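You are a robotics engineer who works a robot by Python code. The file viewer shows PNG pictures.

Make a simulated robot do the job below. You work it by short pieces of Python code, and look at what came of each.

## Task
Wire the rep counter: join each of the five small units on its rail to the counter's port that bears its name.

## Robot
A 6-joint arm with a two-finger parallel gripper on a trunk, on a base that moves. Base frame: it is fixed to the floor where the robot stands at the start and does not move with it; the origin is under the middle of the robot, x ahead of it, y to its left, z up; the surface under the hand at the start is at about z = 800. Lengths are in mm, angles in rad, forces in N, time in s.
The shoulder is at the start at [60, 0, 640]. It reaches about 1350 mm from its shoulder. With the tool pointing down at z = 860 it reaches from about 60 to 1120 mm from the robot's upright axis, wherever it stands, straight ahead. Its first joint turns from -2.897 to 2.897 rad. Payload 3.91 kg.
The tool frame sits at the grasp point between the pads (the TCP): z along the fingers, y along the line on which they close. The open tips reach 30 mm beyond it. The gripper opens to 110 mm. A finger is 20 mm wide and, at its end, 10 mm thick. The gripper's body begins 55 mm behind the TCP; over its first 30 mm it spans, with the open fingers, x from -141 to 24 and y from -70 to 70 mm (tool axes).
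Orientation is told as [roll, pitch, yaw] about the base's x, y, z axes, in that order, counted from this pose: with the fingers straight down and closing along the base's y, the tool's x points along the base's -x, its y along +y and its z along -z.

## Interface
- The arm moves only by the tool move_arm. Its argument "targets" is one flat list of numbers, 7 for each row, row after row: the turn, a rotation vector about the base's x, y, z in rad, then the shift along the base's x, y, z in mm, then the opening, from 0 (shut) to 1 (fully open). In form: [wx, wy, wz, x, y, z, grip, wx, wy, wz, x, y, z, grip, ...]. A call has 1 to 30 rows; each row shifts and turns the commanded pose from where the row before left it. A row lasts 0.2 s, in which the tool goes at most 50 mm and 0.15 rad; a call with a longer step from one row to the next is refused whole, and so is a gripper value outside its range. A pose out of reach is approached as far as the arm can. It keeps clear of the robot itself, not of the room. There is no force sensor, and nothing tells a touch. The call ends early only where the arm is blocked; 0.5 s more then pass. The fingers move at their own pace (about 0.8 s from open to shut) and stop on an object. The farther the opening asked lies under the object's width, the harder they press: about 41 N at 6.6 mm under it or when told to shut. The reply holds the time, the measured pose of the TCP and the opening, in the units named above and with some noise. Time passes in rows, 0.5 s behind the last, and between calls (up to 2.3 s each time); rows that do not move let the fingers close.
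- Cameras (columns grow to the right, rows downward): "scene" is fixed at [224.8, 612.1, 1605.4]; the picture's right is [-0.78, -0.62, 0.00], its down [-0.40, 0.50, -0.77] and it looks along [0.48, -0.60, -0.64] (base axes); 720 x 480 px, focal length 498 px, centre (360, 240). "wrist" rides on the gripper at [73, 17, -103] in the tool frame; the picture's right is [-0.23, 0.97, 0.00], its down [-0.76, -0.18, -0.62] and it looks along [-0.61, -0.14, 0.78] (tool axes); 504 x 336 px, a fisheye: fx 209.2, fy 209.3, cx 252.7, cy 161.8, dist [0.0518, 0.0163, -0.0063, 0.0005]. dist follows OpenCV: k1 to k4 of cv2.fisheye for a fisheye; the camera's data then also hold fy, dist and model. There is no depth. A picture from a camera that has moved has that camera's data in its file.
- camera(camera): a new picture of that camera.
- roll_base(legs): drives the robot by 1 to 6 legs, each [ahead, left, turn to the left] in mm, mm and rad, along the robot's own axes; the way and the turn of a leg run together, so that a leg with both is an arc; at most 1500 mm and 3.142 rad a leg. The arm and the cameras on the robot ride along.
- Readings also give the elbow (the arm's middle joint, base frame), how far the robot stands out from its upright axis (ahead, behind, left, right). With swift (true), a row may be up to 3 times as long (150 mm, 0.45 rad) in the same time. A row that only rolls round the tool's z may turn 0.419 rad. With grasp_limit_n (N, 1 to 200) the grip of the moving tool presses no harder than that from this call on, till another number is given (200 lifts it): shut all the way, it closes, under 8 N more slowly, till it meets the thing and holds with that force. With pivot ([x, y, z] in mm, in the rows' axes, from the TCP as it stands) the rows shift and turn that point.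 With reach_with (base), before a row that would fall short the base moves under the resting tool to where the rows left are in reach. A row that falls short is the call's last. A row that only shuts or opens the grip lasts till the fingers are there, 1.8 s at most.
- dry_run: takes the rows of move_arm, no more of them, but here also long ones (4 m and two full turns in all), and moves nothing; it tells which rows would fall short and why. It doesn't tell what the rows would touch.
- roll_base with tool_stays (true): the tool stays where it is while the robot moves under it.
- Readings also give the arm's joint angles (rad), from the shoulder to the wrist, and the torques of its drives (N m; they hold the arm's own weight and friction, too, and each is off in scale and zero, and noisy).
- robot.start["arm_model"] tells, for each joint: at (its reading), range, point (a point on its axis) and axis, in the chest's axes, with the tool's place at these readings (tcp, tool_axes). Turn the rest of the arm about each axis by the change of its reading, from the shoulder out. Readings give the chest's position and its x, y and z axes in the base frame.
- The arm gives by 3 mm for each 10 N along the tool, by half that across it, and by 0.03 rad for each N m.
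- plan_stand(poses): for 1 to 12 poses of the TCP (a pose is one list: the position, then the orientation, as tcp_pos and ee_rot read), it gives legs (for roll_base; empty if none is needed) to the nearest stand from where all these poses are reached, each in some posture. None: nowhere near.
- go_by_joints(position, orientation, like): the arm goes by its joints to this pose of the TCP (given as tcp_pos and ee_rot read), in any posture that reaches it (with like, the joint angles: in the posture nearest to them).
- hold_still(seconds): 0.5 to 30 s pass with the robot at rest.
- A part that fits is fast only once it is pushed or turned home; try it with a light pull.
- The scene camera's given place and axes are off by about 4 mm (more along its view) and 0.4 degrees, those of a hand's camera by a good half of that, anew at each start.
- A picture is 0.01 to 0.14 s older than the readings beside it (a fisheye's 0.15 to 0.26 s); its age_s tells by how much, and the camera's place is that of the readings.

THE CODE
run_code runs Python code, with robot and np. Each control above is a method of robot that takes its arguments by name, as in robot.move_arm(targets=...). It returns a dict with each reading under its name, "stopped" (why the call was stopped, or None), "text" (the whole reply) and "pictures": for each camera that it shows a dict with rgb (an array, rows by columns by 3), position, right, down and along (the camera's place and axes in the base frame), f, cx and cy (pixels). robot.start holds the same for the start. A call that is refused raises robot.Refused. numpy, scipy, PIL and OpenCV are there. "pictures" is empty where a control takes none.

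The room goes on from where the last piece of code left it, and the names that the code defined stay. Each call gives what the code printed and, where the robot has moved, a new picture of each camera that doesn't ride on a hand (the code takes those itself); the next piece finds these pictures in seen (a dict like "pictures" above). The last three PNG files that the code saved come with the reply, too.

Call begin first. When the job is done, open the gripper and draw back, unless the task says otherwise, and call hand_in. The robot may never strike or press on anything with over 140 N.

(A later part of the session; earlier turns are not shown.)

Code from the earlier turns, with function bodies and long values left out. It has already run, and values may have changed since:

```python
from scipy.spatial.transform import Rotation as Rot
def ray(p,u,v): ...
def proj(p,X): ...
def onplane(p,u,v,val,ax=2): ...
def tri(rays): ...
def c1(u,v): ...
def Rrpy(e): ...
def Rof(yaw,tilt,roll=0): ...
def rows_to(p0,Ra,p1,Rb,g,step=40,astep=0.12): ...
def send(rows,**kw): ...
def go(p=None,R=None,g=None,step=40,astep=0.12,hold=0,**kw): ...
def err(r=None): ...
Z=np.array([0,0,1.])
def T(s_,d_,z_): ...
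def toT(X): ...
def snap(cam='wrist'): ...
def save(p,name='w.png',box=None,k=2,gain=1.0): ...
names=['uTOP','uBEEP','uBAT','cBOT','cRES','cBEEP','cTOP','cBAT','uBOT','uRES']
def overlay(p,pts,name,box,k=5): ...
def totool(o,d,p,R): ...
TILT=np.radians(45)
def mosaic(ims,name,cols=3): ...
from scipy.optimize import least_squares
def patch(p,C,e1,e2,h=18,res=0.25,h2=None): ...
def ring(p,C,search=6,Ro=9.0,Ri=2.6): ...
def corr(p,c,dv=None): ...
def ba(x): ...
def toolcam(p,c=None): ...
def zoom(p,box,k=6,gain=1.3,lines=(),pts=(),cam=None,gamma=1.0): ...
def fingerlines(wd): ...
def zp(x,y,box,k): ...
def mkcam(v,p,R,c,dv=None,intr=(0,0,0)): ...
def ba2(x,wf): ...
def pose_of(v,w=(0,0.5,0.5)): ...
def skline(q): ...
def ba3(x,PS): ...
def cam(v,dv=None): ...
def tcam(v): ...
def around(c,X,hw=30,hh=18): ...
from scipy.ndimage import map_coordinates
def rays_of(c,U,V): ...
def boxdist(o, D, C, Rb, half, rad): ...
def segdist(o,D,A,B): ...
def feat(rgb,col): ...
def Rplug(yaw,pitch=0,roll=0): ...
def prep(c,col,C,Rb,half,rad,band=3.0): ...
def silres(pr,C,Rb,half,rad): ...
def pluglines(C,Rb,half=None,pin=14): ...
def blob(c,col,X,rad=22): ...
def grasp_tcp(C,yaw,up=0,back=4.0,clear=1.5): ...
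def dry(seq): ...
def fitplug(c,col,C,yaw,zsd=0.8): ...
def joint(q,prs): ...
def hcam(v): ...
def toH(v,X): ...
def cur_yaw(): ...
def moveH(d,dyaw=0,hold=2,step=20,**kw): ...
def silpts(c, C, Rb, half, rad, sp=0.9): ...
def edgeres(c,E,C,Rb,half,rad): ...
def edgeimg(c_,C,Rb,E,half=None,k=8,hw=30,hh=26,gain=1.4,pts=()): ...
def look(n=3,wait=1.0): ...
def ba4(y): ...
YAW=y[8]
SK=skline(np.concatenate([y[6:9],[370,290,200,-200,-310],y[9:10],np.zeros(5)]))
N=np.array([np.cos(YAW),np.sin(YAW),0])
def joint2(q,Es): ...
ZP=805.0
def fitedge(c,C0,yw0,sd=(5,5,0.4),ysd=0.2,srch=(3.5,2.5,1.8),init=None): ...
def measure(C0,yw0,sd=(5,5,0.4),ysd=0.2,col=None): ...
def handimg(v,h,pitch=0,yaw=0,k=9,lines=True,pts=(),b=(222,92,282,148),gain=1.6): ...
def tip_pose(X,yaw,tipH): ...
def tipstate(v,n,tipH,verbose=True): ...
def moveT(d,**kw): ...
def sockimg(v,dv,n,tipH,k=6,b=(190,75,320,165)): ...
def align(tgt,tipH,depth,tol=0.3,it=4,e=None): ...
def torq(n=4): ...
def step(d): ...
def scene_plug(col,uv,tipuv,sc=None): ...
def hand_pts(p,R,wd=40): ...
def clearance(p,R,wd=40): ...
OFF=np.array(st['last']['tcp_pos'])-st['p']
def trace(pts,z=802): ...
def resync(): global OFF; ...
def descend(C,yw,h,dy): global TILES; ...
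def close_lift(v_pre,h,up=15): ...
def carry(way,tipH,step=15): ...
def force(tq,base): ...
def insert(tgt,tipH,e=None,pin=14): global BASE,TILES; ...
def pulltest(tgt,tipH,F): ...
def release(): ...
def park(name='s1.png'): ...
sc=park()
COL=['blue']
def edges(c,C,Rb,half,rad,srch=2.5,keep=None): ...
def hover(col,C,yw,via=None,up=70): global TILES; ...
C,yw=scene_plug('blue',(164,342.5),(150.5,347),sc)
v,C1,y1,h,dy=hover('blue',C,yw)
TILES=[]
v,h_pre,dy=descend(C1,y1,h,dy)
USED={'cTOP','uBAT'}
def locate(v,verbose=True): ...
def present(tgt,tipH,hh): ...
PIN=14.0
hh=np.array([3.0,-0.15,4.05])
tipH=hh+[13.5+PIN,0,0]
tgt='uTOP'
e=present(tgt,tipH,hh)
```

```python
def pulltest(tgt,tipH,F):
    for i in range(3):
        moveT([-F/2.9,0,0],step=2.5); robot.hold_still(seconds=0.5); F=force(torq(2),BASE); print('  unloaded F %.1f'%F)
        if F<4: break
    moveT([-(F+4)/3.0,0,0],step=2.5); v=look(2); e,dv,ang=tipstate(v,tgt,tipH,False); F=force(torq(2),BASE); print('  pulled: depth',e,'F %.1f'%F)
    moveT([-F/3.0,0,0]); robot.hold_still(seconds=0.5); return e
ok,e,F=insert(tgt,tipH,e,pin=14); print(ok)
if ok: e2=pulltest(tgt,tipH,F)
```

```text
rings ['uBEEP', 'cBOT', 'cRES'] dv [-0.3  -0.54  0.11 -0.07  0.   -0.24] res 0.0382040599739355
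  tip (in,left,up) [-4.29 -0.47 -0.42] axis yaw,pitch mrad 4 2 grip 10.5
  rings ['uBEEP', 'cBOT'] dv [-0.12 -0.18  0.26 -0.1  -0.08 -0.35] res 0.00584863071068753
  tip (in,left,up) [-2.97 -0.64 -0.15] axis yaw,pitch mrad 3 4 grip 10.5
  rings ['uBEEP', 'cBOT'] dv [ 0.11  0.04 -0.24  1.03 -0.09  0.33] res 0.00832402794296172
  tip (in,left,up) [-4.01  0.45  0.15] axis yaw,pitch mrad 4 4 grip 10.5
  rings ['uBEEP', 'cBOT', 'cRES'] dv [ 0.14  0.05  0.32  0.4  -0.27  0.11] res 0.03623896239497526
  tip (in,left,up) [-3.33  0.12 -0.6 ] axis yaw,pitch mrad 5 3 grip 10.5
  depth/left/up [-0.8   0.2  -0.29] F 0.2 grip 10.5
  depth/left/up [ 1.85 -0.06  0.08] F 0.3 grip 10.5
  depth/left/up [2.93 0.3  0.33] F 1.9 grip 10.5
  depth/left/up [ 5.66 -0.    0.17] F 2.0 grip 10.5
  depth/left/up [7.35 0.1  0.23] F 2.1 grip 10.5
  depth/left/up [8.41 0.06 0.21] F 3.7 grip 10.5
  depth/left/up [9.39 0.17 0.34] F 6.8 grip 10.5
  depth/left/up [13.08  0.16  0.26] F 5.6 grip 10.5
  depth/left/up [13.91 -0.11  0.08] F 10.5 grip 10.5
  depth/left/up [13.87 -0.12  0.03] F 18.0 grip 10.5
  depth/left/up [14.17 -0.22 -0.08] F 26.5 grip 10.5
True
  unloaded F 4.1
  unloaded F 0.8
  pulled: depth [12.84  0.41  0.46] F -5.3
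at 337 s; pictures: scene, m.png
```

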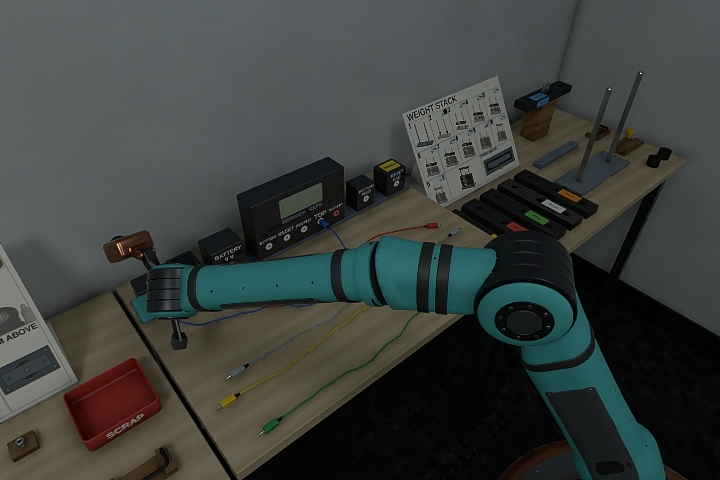

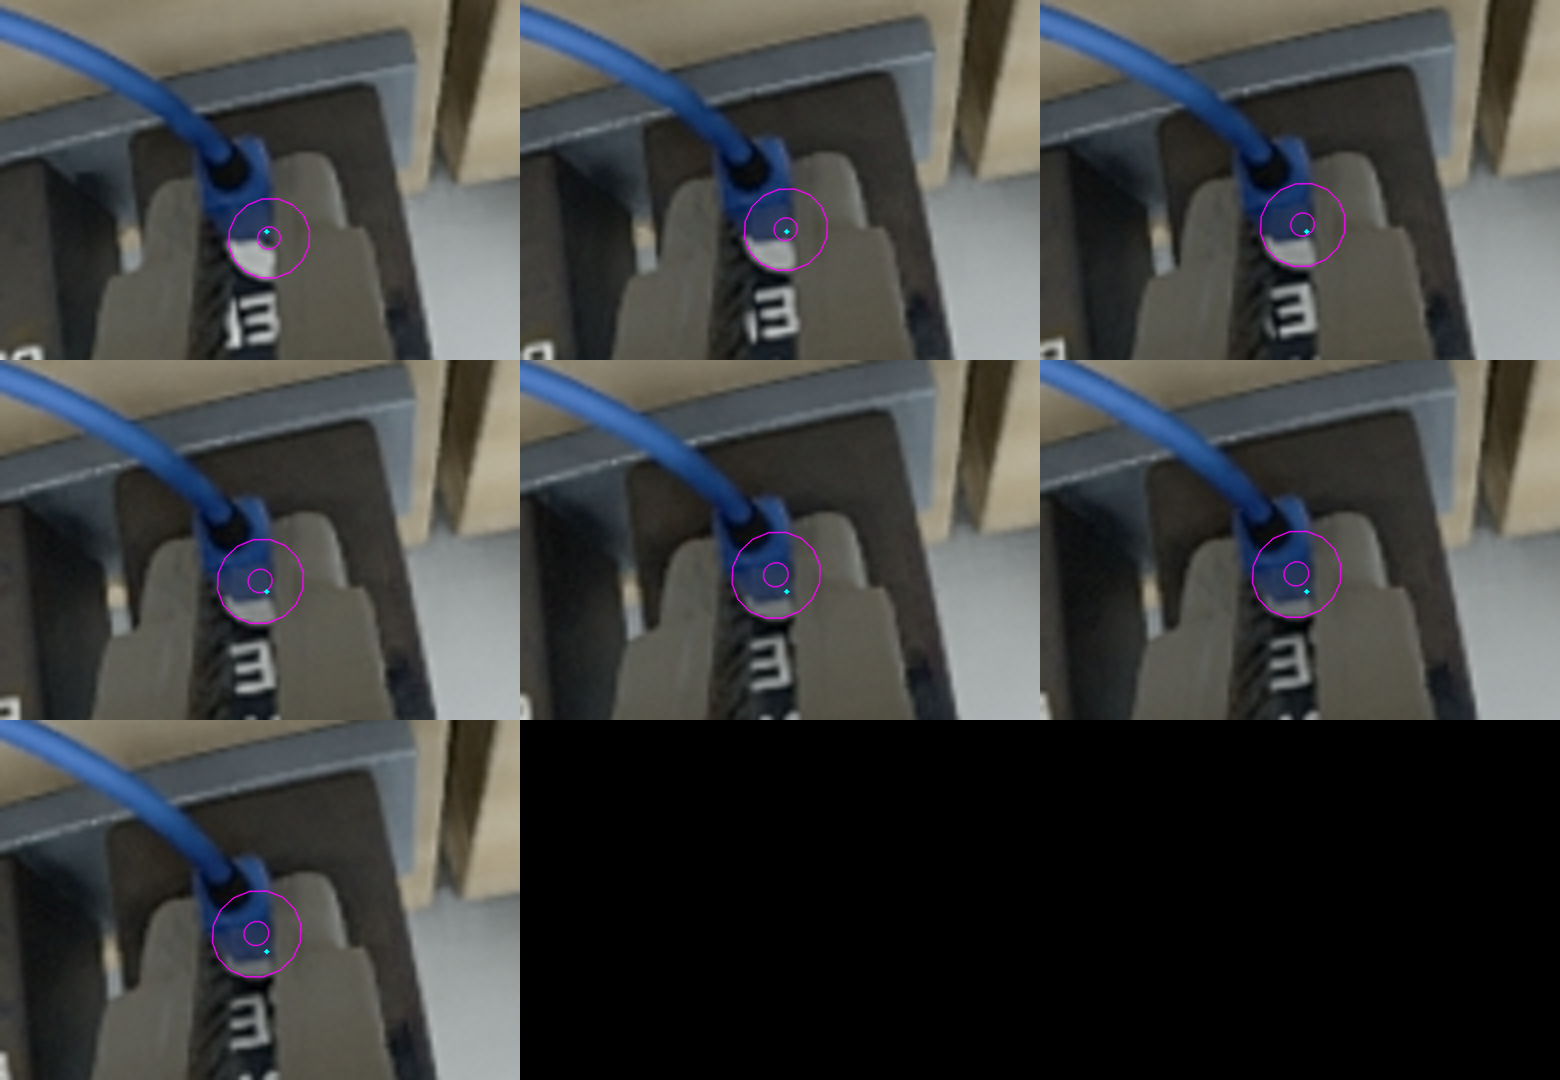

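```python
def repress(tgt,tipH):
    v=look(2); e,dv,ang=tipstate(v,tgt,tipH,False); print('  neutral',e,'F %.1f'%force(torq(2),BASE))
    moveT([6,0,0],step=2.5); v=look(2); e,dv,ang=tipstate(v,tgt,tipH,False); F=force(torq(2),BASE); print('  pressed',e,'F %.1f'%F)
    moveT([-(F-2)/3.1,0,0],step=2.5); v=look(2); e,dv,ang=tipstate(v,tgt,tipH,False); print('  eased',e,'F %.1f'%force(torq(2),BASE))
repress(tgt,tipH); USED.add(tgt); release(); sc=park()
```

```text
neutral [13.36  0.05  0.2 ] F 2.2
  pressed [13.74 -0.02  0.11] F 15.4
  eased [13.3   0.27  0.27] F 5.1
at 355 s; pictures: scene, s1.png
```

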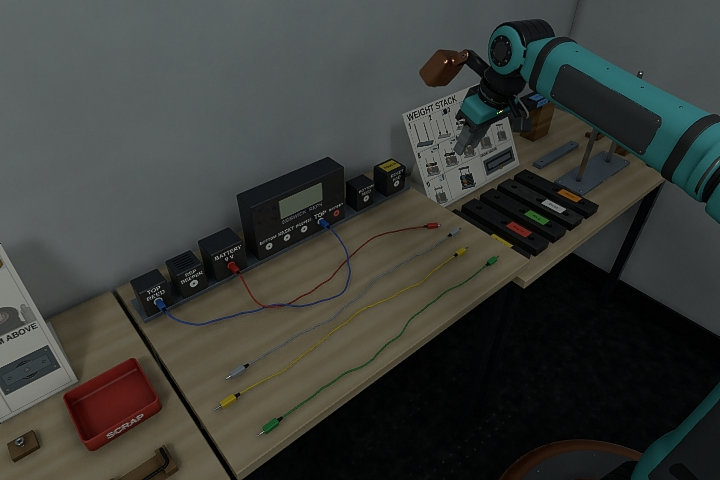

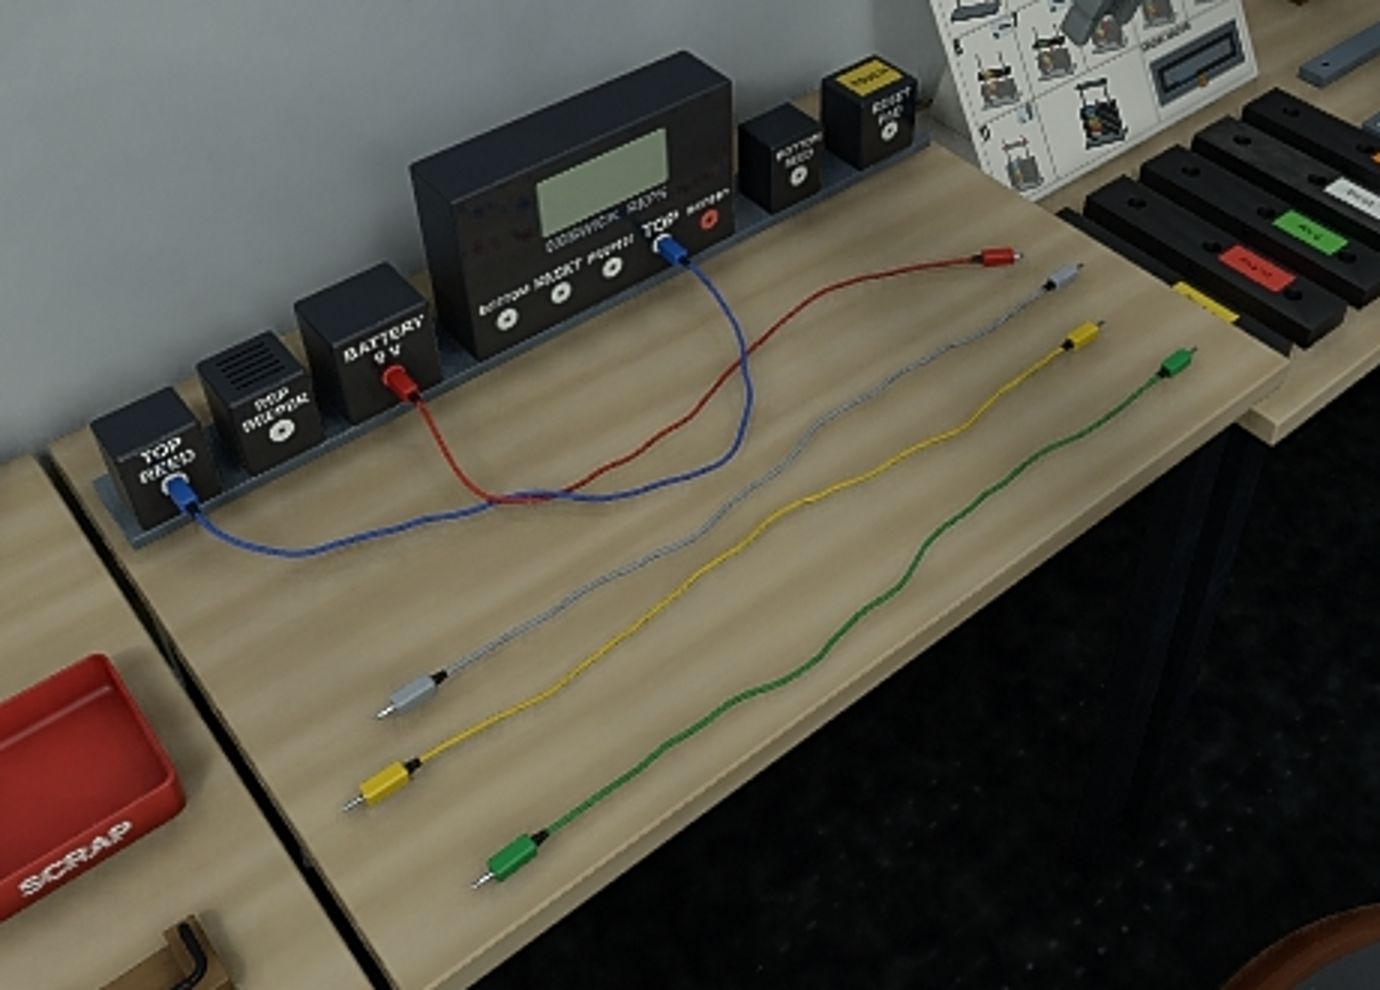

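```python
C,yw=scene_plug('red',(432,226),(440,225.5),sc)
v,C1,y1,h,dy=hover('red',C,yw)
print(clearance(*grasp_tcp(C1,y1,0,back=3.3)))
```

```text
red [ 702.71 -298.65  805.  ] [-287.02  160.86  805.  ] yaw -127.25931958178381
Traceback (most recent call last):
  File "code43", line 3, in <module>
    v,C1,y1,h,dy=hover('red',C,yw)
                 ~~~~~^^^^^^^^^^^^
  File "code38", line 22, in hover
    cl=clearance(*grasp_tcp(C,yw,u_,back=3.3),33); assert cl[0]>8,cl
                                                          ^^^^^^^
AssertionError: (np.float64(1.8), (-132, 132), array([-132.,  -32.,  974.]))
at 355 s; pictures: none, as the robot has not moved
```

```python
COL[0]='red'
p_,R_=grasp_tcp(C,YAW-np.radians(105),75,back=3.3); print(clearance(p_,R_)); go(p_-N*50+Z*60,R_,g=0.3); resync(); go(p_-OFF,R_,step=25)
TILES=[]; v,C1,y1,h,dy=measure(C,yw,col='red'); print(toT(C1),np.degrees(y1-YAW)); save(v,k=2,gain=1.2); mosaic(TILES[:],'m.png',1)
for a in(-105,-110,-115,-120,np.degrees(y1-YAW)):
    p_,R_=grasp_tcp(C1,YAW+np.radians(a),0,back=3.3); print(a,'wrist centre',toT(p_+R_@[0,0,-205]),clearance(p_,R_,33))
sc2=snap('scene'); p_,R_=pose_of(v)
overlay(sc2,[p_+R_@np.array([0,0,-205.])+np.array([2.7,2.4,0])+48*np.array([np.cos(t),np.sin(t),0]) for t in np.arange(0,6.28,.3)],'s1.png',(320,100,480,240),k=6)
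```

```text
(np.float64(59.7), (-132, 132), array([-139.,   59.,  978.]))
plug [ 702.23 -300.17  805.05] inH [  5.28   0.62 -69.93] dyaw -16.9 res 0.17 apex z 875.0
[-288.61  161.02  805.05] -121.85930188896448
-105 wrist centre [-131.74  118.99  973.8 ] (np.float64(40.9), (-132, 132), array([-72.,  41., 974.]))
-110 wrist centre [-136.    105.48  973.8 ] (np.float64(22.6), (-132, 132), array([-83.,  22., 974.]))
-115 wrist centre [-141.43   92.39  973.8 ] (np.float64(5.4), (-132, 132), array([-96.,   5., 974.]))
-120 wrist centre [-147.97   79.82  973.8 ] (np.float64(1.8), (-132, 132), array([-111.,  -11.,  974.]))
-121.85930188896448 wrist centre [-150.68   75.3   973.8 ] (np.float64(1.8), (-132, 132), array([-116.,  -17.,  974.]))
at 361 s; pictures: scene, w.png, m.png, s1.png
```

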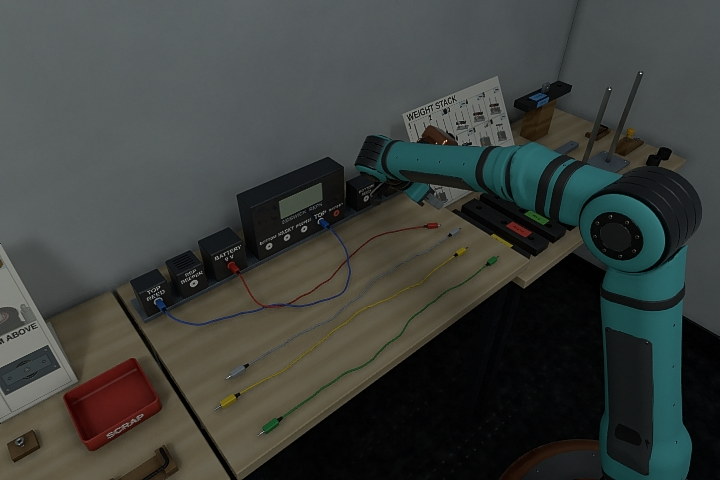

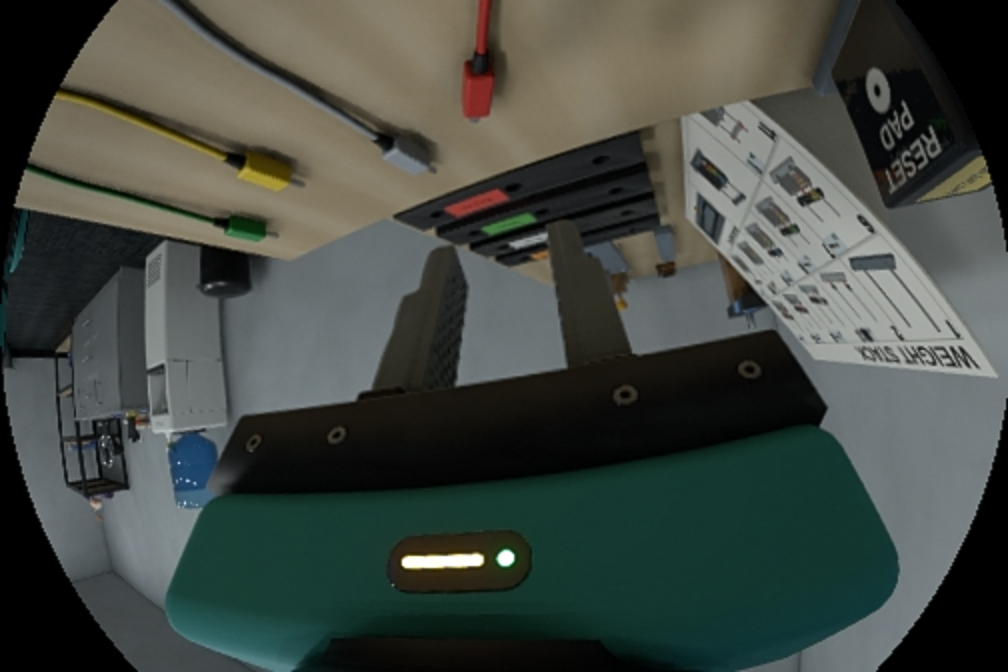

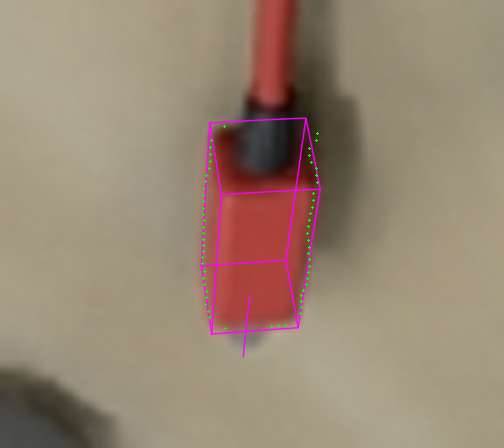

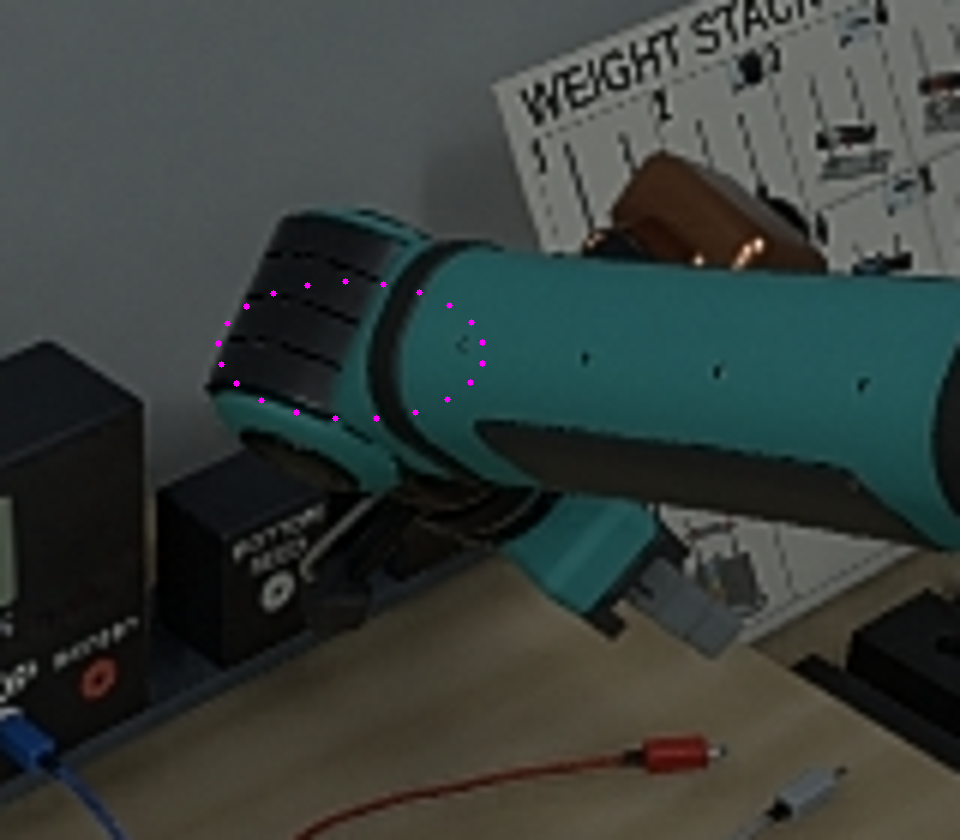

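```python
_dirs=np.array([[np.cos(a)*np.cos(b),np.sin(a)*np.cos(b),np.sin(b)] for a in np.arange(0,6.28,.26) for b in np.arange(-1.3,1.31,.26)])
def hand_pts(p,R,wd=40):
    pts=[[x,y,z] for x in(-26,26) for y in(-66,0,66) for z in(-55,-85,-115)]+[[x,y,z] for x in(-141,-100) for y in(-45,0,60) for z in(-58,-120)]
    pts+=[[73+a,17+b,-103+c_] for a in(-15,30) for b in(-20,20) for c_ in(-30,15)]+list(_dirs*67+[0,0,-205])
    pts+=[[x,sg*(wd/2+t),z] for x in(-10,10) for sg in(-1,1) for t,z in((10,30),(15,0),(20,-40))]
    return p+np.array(pts,float)@R.T
print(clearance(*grasp_tcp(C1,y1,0,back=3.3),33))
moveH([h[0]-3.3,h[1],0],dy,hold=0); TILES=[]; v,C1,y1,h,dy=measure(C1,y1,sd=(2,2,.4))
v,h_pre,dy=descend(C1,y1,h,dy); mosaic(TILES,'m.png',3)
v_cl,v_up=close_lift(v,h_pre,up=20)
```

```text
(np.float64(12.7), (-132, 132), array([-127.,   13.,  968.]))
plug [ 702.09 -300.11  805.01] inH [  4.27   0.34 -70.43] dyaw 0.2 res 0.20 apex z 875.4
plug [ 702.44 -300.9   805.07] inH [ 1.92  1.94 -0.  ] dyaw -0.2 res 0.27 apex z 805.1
plug [ 702.64 -300.71  804.74] inH [ 3.75 -0.39  4.09] dyaw 0.2 res 0.23 apex z 800.7
t 373 pos [ 715.3 -288.   849.7] err [-4.42  1.96  2.02] rot err(mrad) [3.9  5.06 0.53] grip 10.7
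at 373 s; pictures: scene, m.png, m2.png
```

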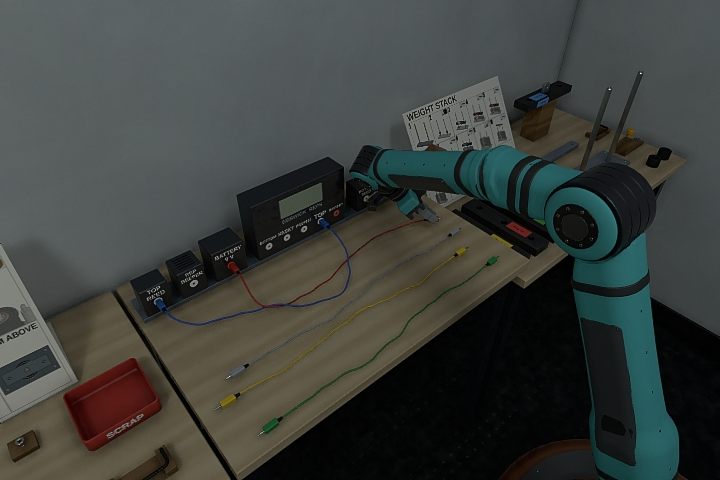

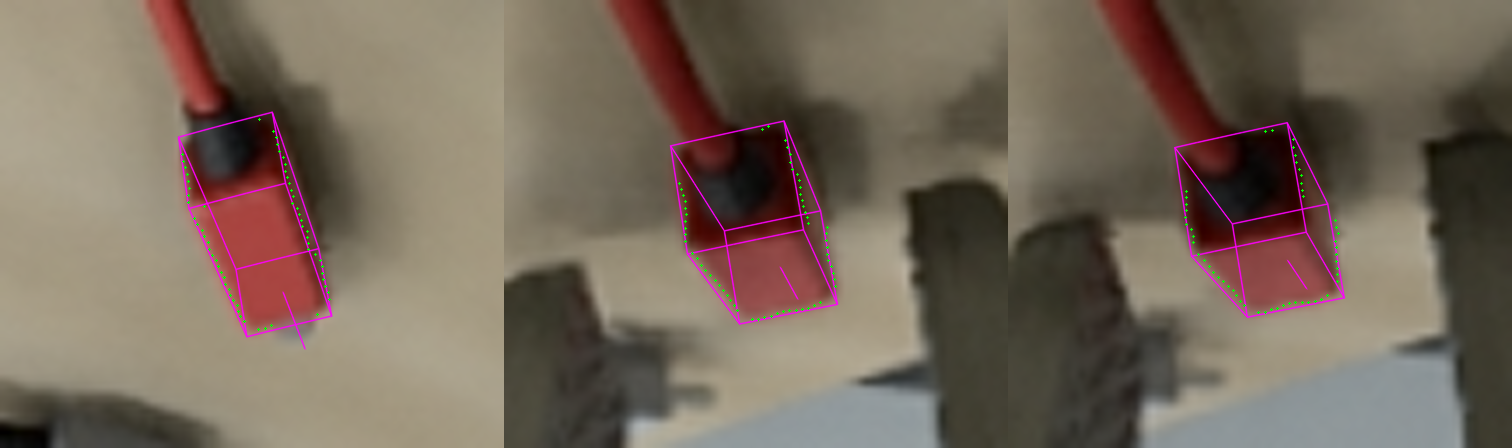

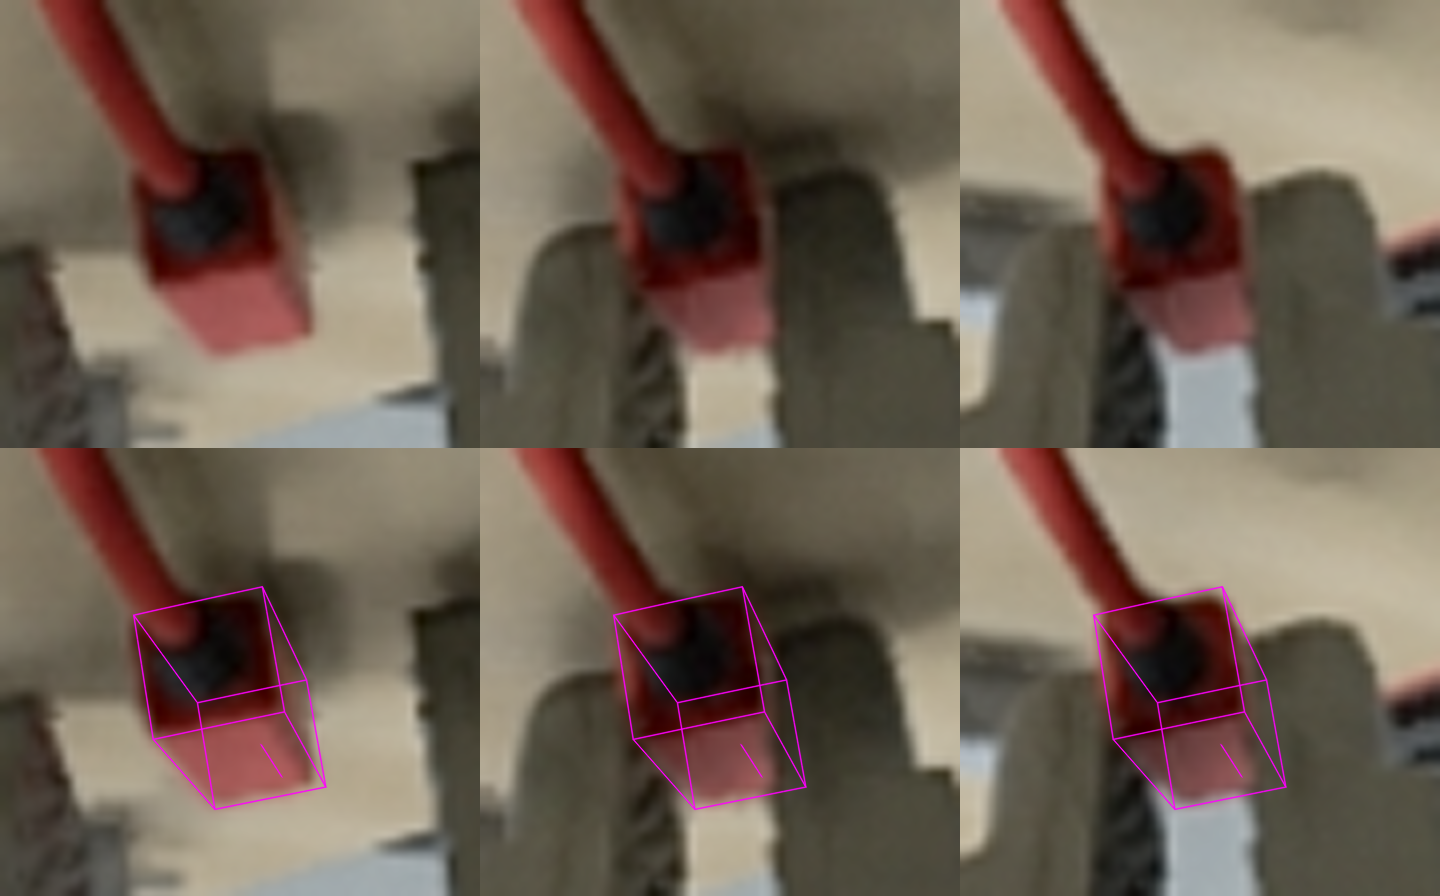

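```python
PIN=10.0; hh=np.array([3.75,-0.05,3.85]); tipH=hh+[13.5+PIN,0,0]; tgt='cBAT'
carry([(-275,175,850,-100),(-245,175,855,-75),(-190,160,858,-42),(-125,110,855,-12),(-100,65,848,0)],tipH)
e=present(tgt,tipH,hh)
```

```text
t 385 pos [ 837.7 -136.1  868. ] err [-4.29  1.45  0.7 ] rot err(mrad) [-2.09 -3.25  5.99] grip 10.6
  rings ['cBOT', 'cRES', 'cBEEP', 'uBOT', 'uRES'] dv [-0.31 -0.07 -0.42  0.36  0.24 -1.35] res 0.03039791861263552
  tip (in,left,up) [-19.79  -0.09  -0.4 ] axis yaw,pitch mrad 4 3 grip 10.6
at 385 s; pictures: scene, w.png, m.png
```

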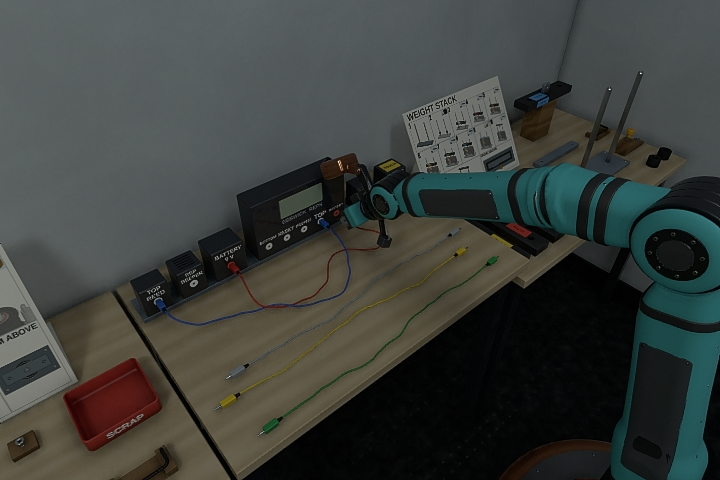

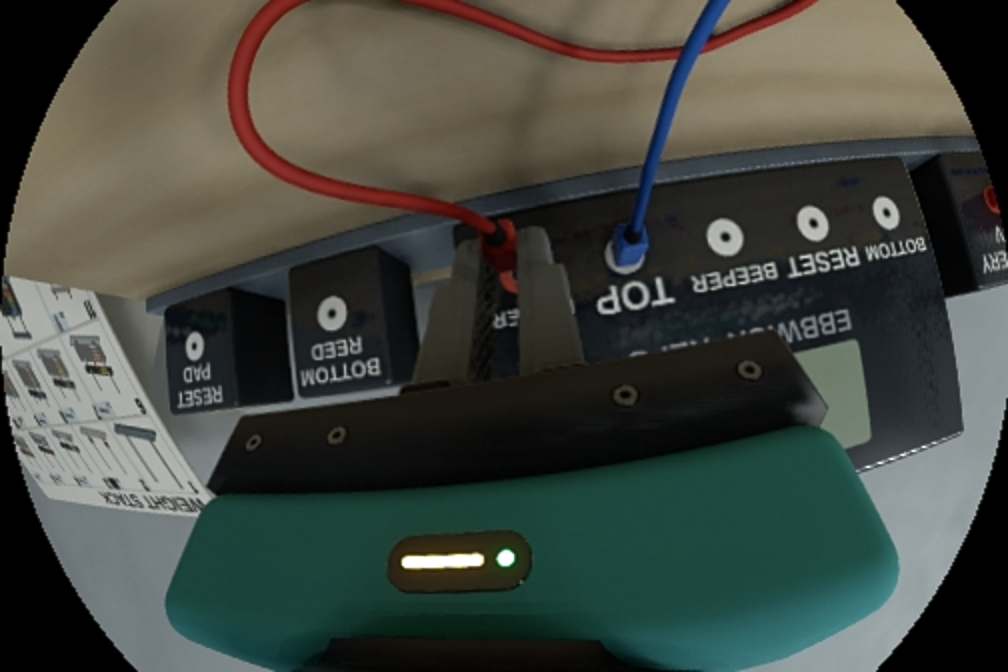

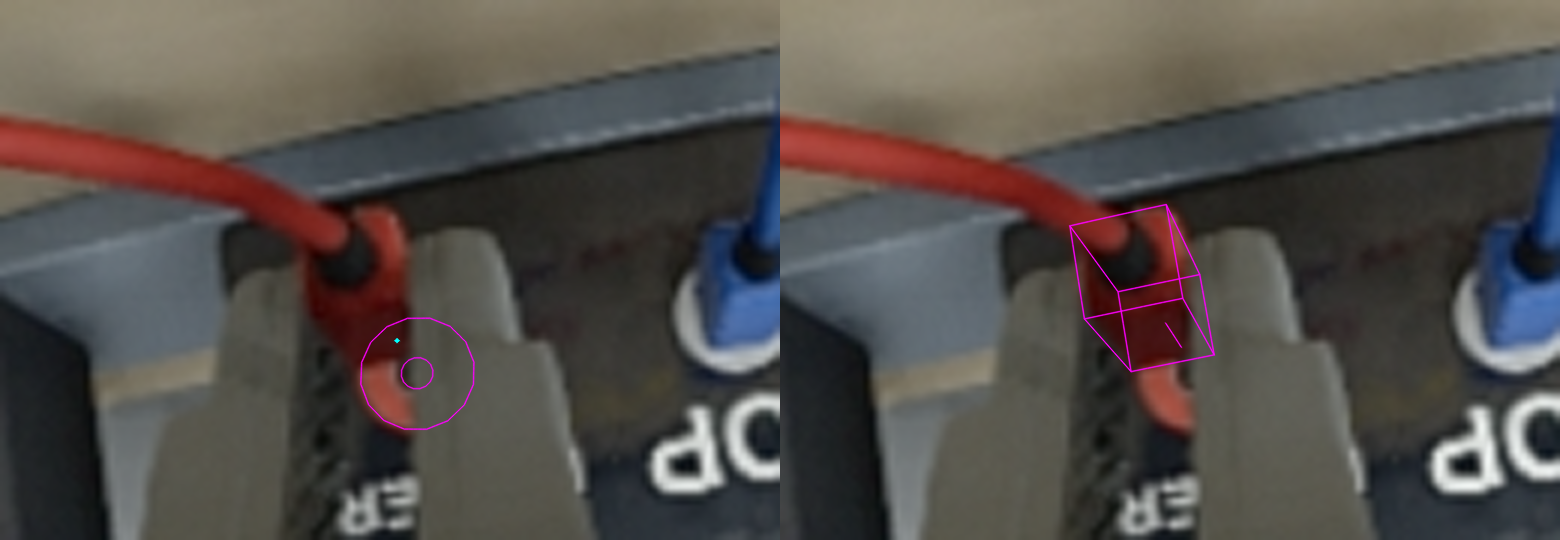

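```python
def finish(tgt,tipH,e,pin):
    ok,e,F=insert(tgt,tipH,e,pin=pin); print('seated',ok)
    if not ok: return False
    e2=pulltest(tgt,tipH,F)
    if abs(e2[0]-e[0])>0.3: repress(tgt,tipH)
    USED.add(tgt); release(); return True
if finish(tgt,tipH,e,10): sc=park()
```

```text
rings ['cBOT', 'cRES', 'cBEEP', 'uBOT', 'uRES'] dv [-0.04 -0.01 -0.21  0.27  0.06 -2.17] res 0.04701036344971499
  tip (in,left,up) [-4.03  0.64 -0.13] axis yaw,pitch mrad 5 4 grip 10.6
  rings ['cBOT', 'cRES', 'cBEEP', 'uBOT', 'uRES'] dv [ 0.12  0.03  0.19 -0.28 -0.06 -1.53] res 0.0333781194053131
  tip (in,left,up) [-3.09  0.42  0.39] axis yaw,pitch mrad 5 3 grip 10.6
  rings ['cBOT', 'cRES', 'cBEEP', 'uBOT', 'uRES'] dv [ 0.14 -0.02  0.19 -0.22 -0.09 -1.42] res 0.03569858313127838
  tip (in,left,up) [-3.51  0.09 -0.1 ] axis yaw,pitch mrad 5 3 grip 10.6
  depth/left/up [-1.8  -0.75  0.45] F 0.1 grip 10.6
  depth/left/up [ 0.73  0.04 -0.03] F 2.2 grip 10.6
  depth/left/up [ 2.44  0.03 -0.01] F 5.9 grip 10.6
  depth/left/up [ 4.02 -0.   -0.02] F 10.4 grip 10.6
  depth/left/up [ 5.25  0.01 -0.01] F 14.6 grip 10.6
  depth/left/up [ 8.71  0.   -0.01] F 11.3 grip 10.6
  depth/left/up [ 9.22  0.02 -0.02] F 17.9 grip 10.6
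  depth/left/up [ 9.23  0.   -0.04] F 23.8 grip 10.6
  depth/left/up [ 9.24 -0.   -0.06] F 31.9 grip 10.6
seated True
  unloaded F -5.5
  pulled: depth [9.17 0.02 0.05] F -5.7
at 428 s; pictures: scene, m.png, s1.png
```

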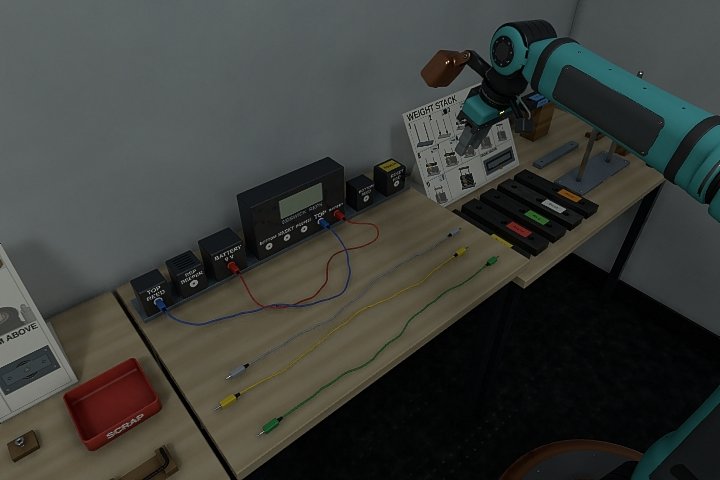

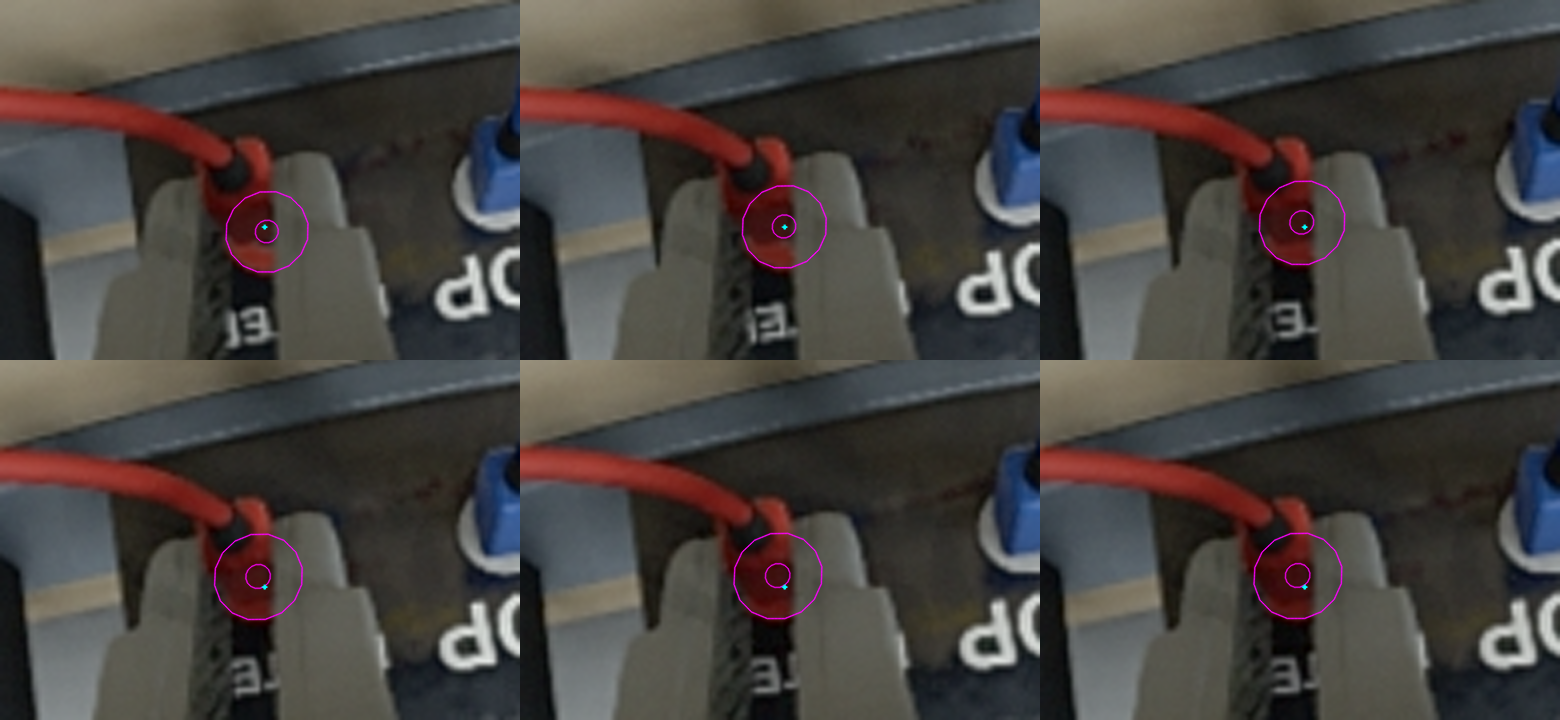

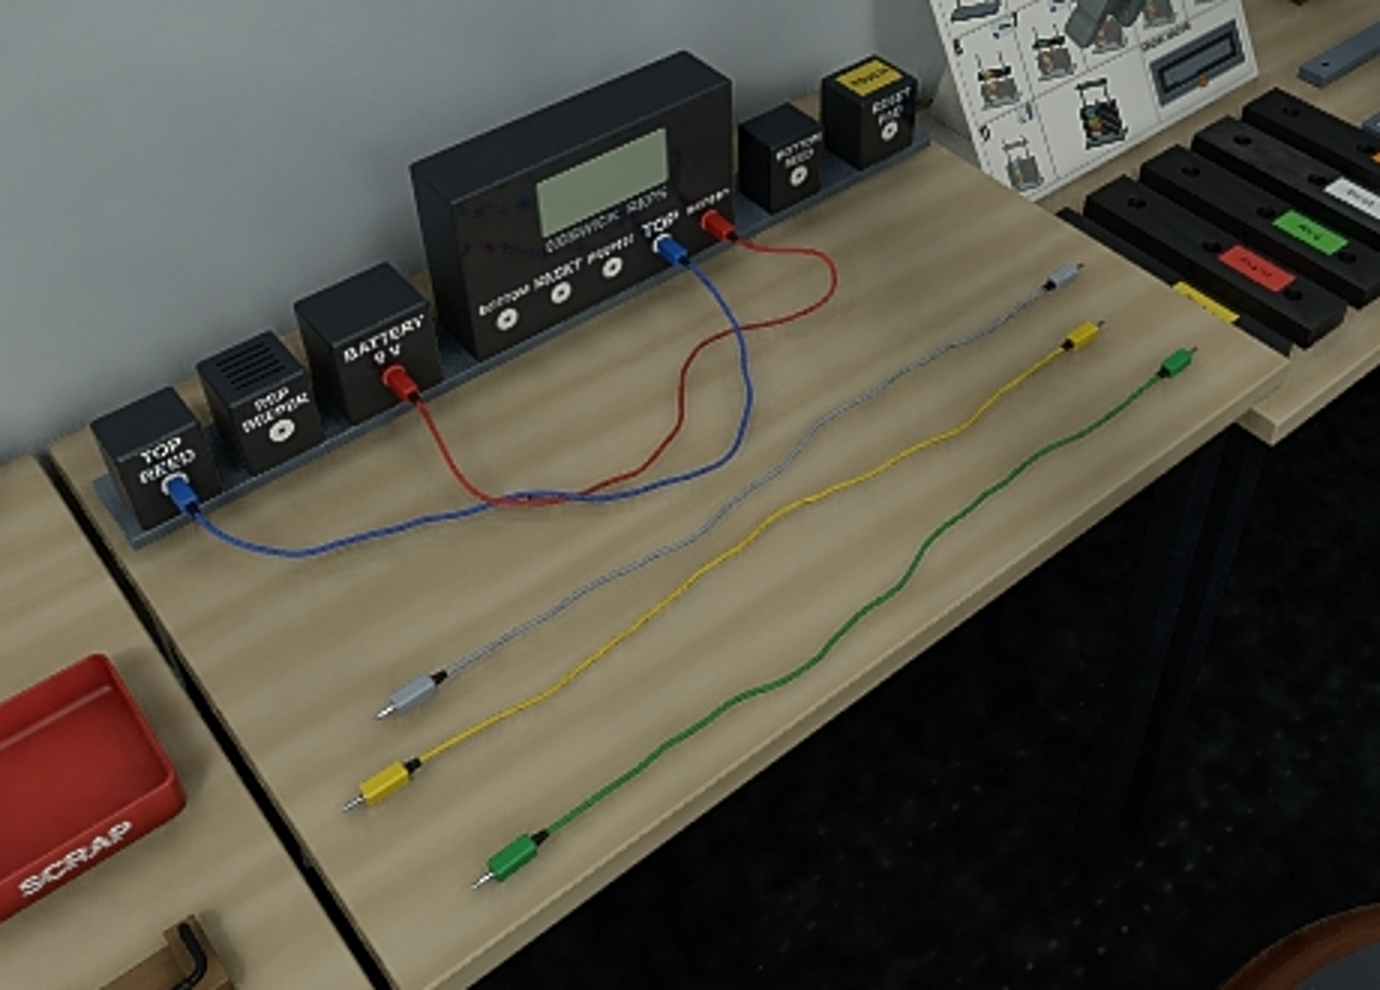

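```python
C,yw=scene_plug('grey',(454,232),(461,228.5),sc)
v,C1,y1,h,dy=hover('grey',C,yw)
```

```text
grey [ 645.69 -313.24  805.  ] [-312.78  213.78  805.  ] yaw -94.34499055332988
every row is in reach
plug [ 644.7  -312.62  805.03] inH [  2.44  -2.92 -65.1 ] dyaw 1.8 res 0.44 apex z 870.1
[-312.37  214.88  805.03] -92.57965386142776
at 434 s; pictures: scene, w.png, m.png
```

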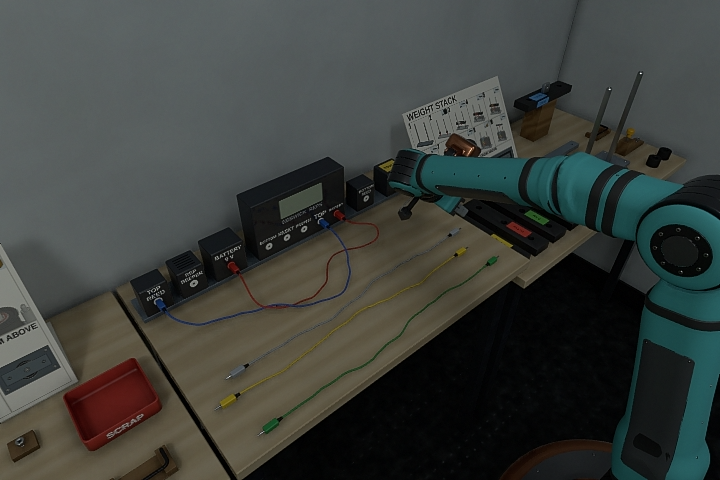

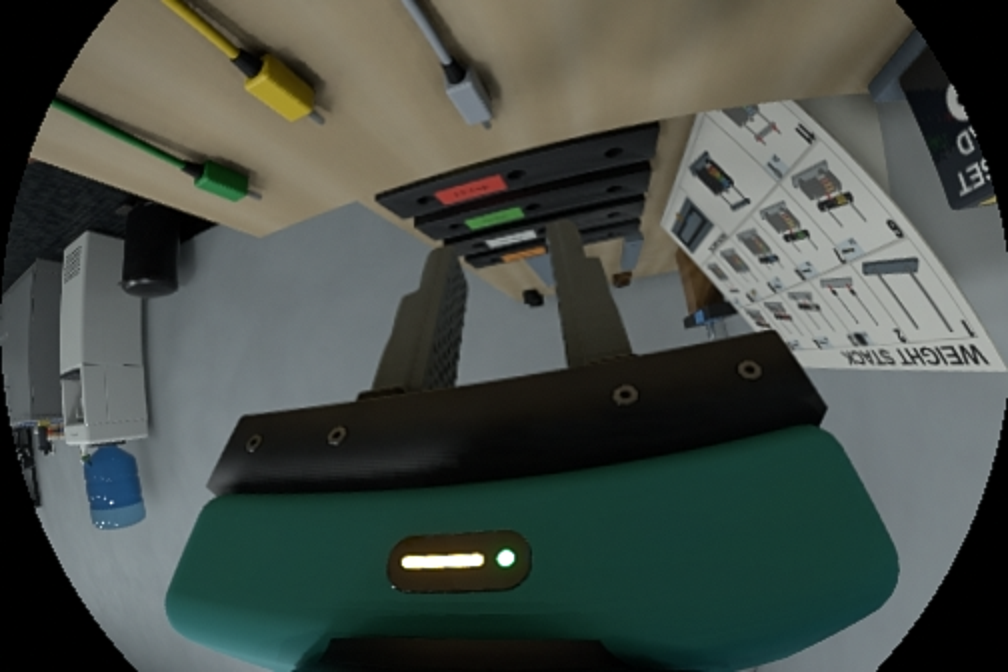

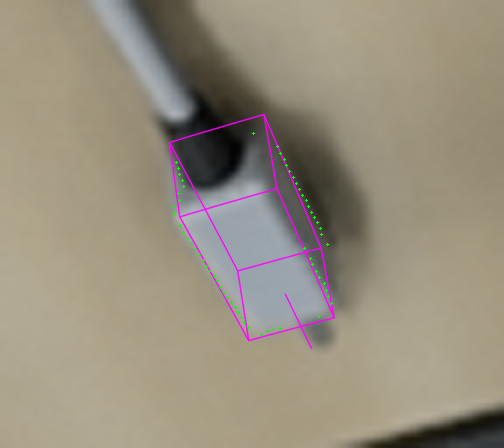

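```python
def topedges(c,C,yaw,col,srch=2.5):
    from scipy.ndimage import spline_filter
    F=spline_filter(feat(c['rgb'],col)); Rb=Rplug(yaw); E=[]; ts=np.arange(-srch-1,srch+1.01,0.1)
    TH=np.array([13.15,5.15,5.25])
    for a,b,n in(((-1,-1),(1,-1),(0,-1)),((-1,1),(1,1),(0,1)),((1,-1),(1,1),(1,0)),((-1,-1),(-1,1),(-1,0))):
        for t in np.linspace(0.15,0.85,10):
            L=np.array([a[0]+(b[0]-a[0])*t,a[1]+(b[1]-a[1])*t,1])*TH; X=C+Rb@L; u=proj(c,X)
            tg=proj(c,X+Rb@np.array([b[0]-a[0],b[1]-a[1],0])*.2)-u; m=np.array([tg[1],-tg[0]])/np.linalg.norm(tg)
            if m@(proj(c,X+Rb@np.array([*n,0])*.5)-u)<0: m=-m
            P=u+ts[:,None]*m; pr=map_coordinates(F,[P[:,1],P[:,0]],order=3,prefilter=False); g=pr[:-10]-pr[10:]; k=g.argmax()
            if 0<k<len(g)-1 and g[k]>3: E.append((L,None,u+ts[5:-5][k]*m,m,1.0 if n[0]!=-1 else 0.5))
    return E
def fittop(c,C0,yw0,sd=(5,5,0.4),ysd=0.2,init=None,srch=(3,2,1.5)):
    q=np.array([*C0,yw0]) if init is None else np.array(init,float)
    for s_ in srch:
        E=topedges(c,q[:3],q[3],COL[0],s_); L=np.array([e[0] for e in E]); uv=np.array([e[2] for e in E]); m=np.array([e[3] for e in E]); w=np.array([e[4] for e in E])
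        rs=lambda q:((proj(c,q[:3]+L@Rplug(q[3]).T)-uv)*m).sum(1)*w
        def f(q):
            r=rs(q)/0.5; r=np.sign(r)*np.sqrt(2*(np.sqrt(1+r*r)-1))*np.sqrt(12/len(E))
            return np.concatenate([r,(q[:3]-C0)/np.array(sd),[(q[3]-yw0)/ysd]])
        q=least_squares(f,q,x_scale=[1,1,1,.05]).x
    return q[:3],q[3],E,np.median(np.abs(rs(q)))
fit_outline=fitedge
def fitedge(c,C0,yw0,sd=(5,5,0.4),ysd=0.2,srch=(3.5,2.5,1.8),init=None):
    if COL[0]=='grey': return fittop(c,np.array(C0),yw0,sd,ysd,init)
    return fit_outline(c,C0,yw0,sd,ysd,srch,init)
c=cam(v); C2,y2,E,rms=fitedge(c,C1,y1); print(C2,np.degrees(y2-YAW),rms); TILES=[edgeimg(c,C2,Rplug(y2),E,k=7,hw=36,hh=32)]
p_,R_=grasp_tcp(C2,y2+np.radians(45),70,back=3.3); go(p_-OFF,R_,step=20); v,C3,y3,h,dy=measure(C2,y2); print(np.degrees(y3-YAW))
C1=(C2+C3)/2; y1=(y2+y3)/2
p_,R_=grasp_tcp(C1,y1,45,back=3.3); go(p_-OFF,R_,step=20); v,C4,y4,h,dy=measure(C1,y1,sd=(1,1,.5),ysd=.03); print(np.degrees(y4-YAW))
mosaic(TILES,'m.png',3)
```

```text
[ 644.7  -312.33  805.13] -88.06954746451603 0.2959521870867996
plug [ 643.92 -312.24  805.24] inH [  2.43   0.69 -66.76] dyaw -44.8 res 0.70 apex z 872.0
-87.91528330814675
plug [ 644.95 -311.61  804.94] inH [  3.63  -0.49 -41.05] dyaw 0.2 res 0.30 apex z 846.0
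-87.78210942974611
at 441 s; pictures: scene, m.png
```

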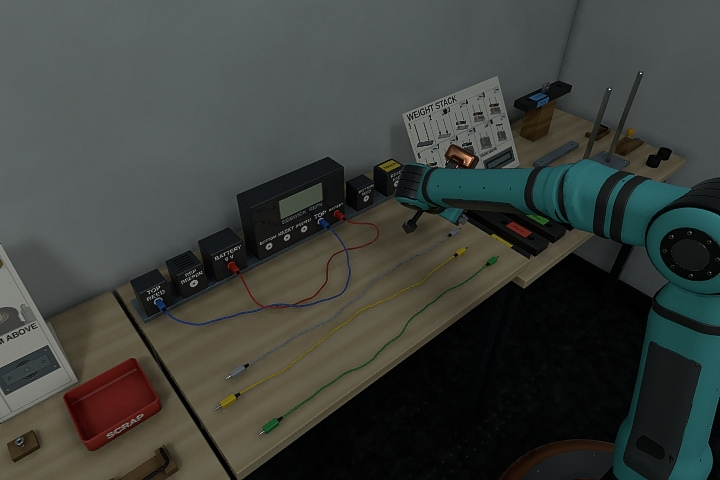

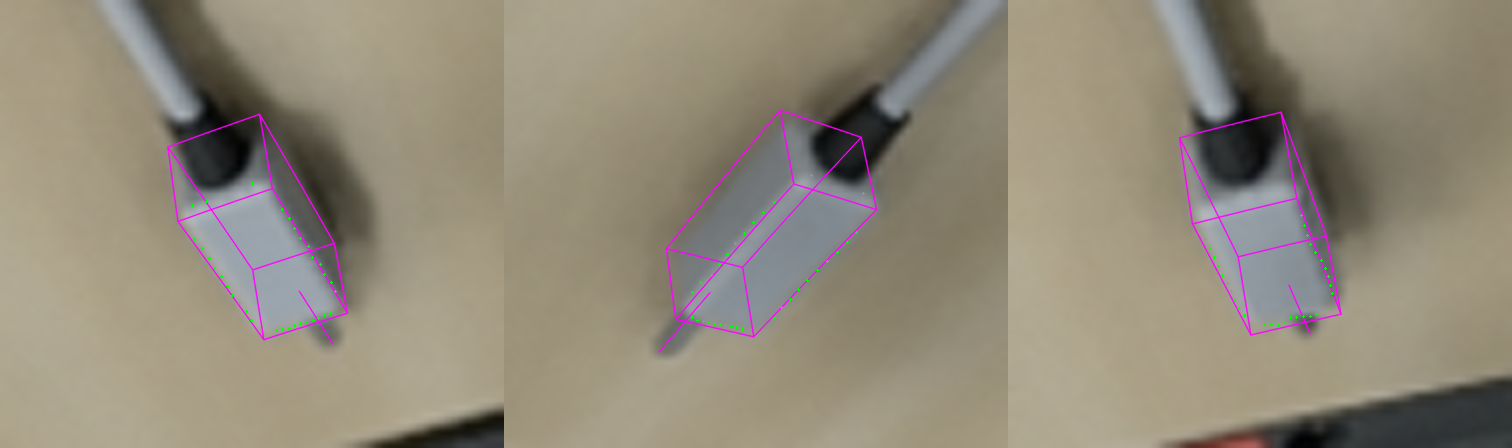

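```python
C1=(C2+C3+C4)/3; C1[2]=ZP; TILES=[]; v,h_pre,dy=descend(C1,y1,h,dy); mosaic(TILES,'m.png',3)
v_cl,v_up=close_lift(v,h_pre,up=30)
```

```text
plug [ 644.29 -311.76  805.03] inH [ 1.24  0.44 -1.9 ] dyaw -0.0 res 0.25 apex z 806.9
plug [ 644.29 -311.77  804.94] inH [ 3.19 -0.76  4.58] dyaw -0.4 res 0.29 apex z 800.4
t 450 pos [ 646.4 -294.7  858.3] err [-5.37  0.45  1.51] rot err(mrad) [1.3  5.52 0.83] grip 10.9
at 450 s; pictures: scene, m.png, m2.png
```

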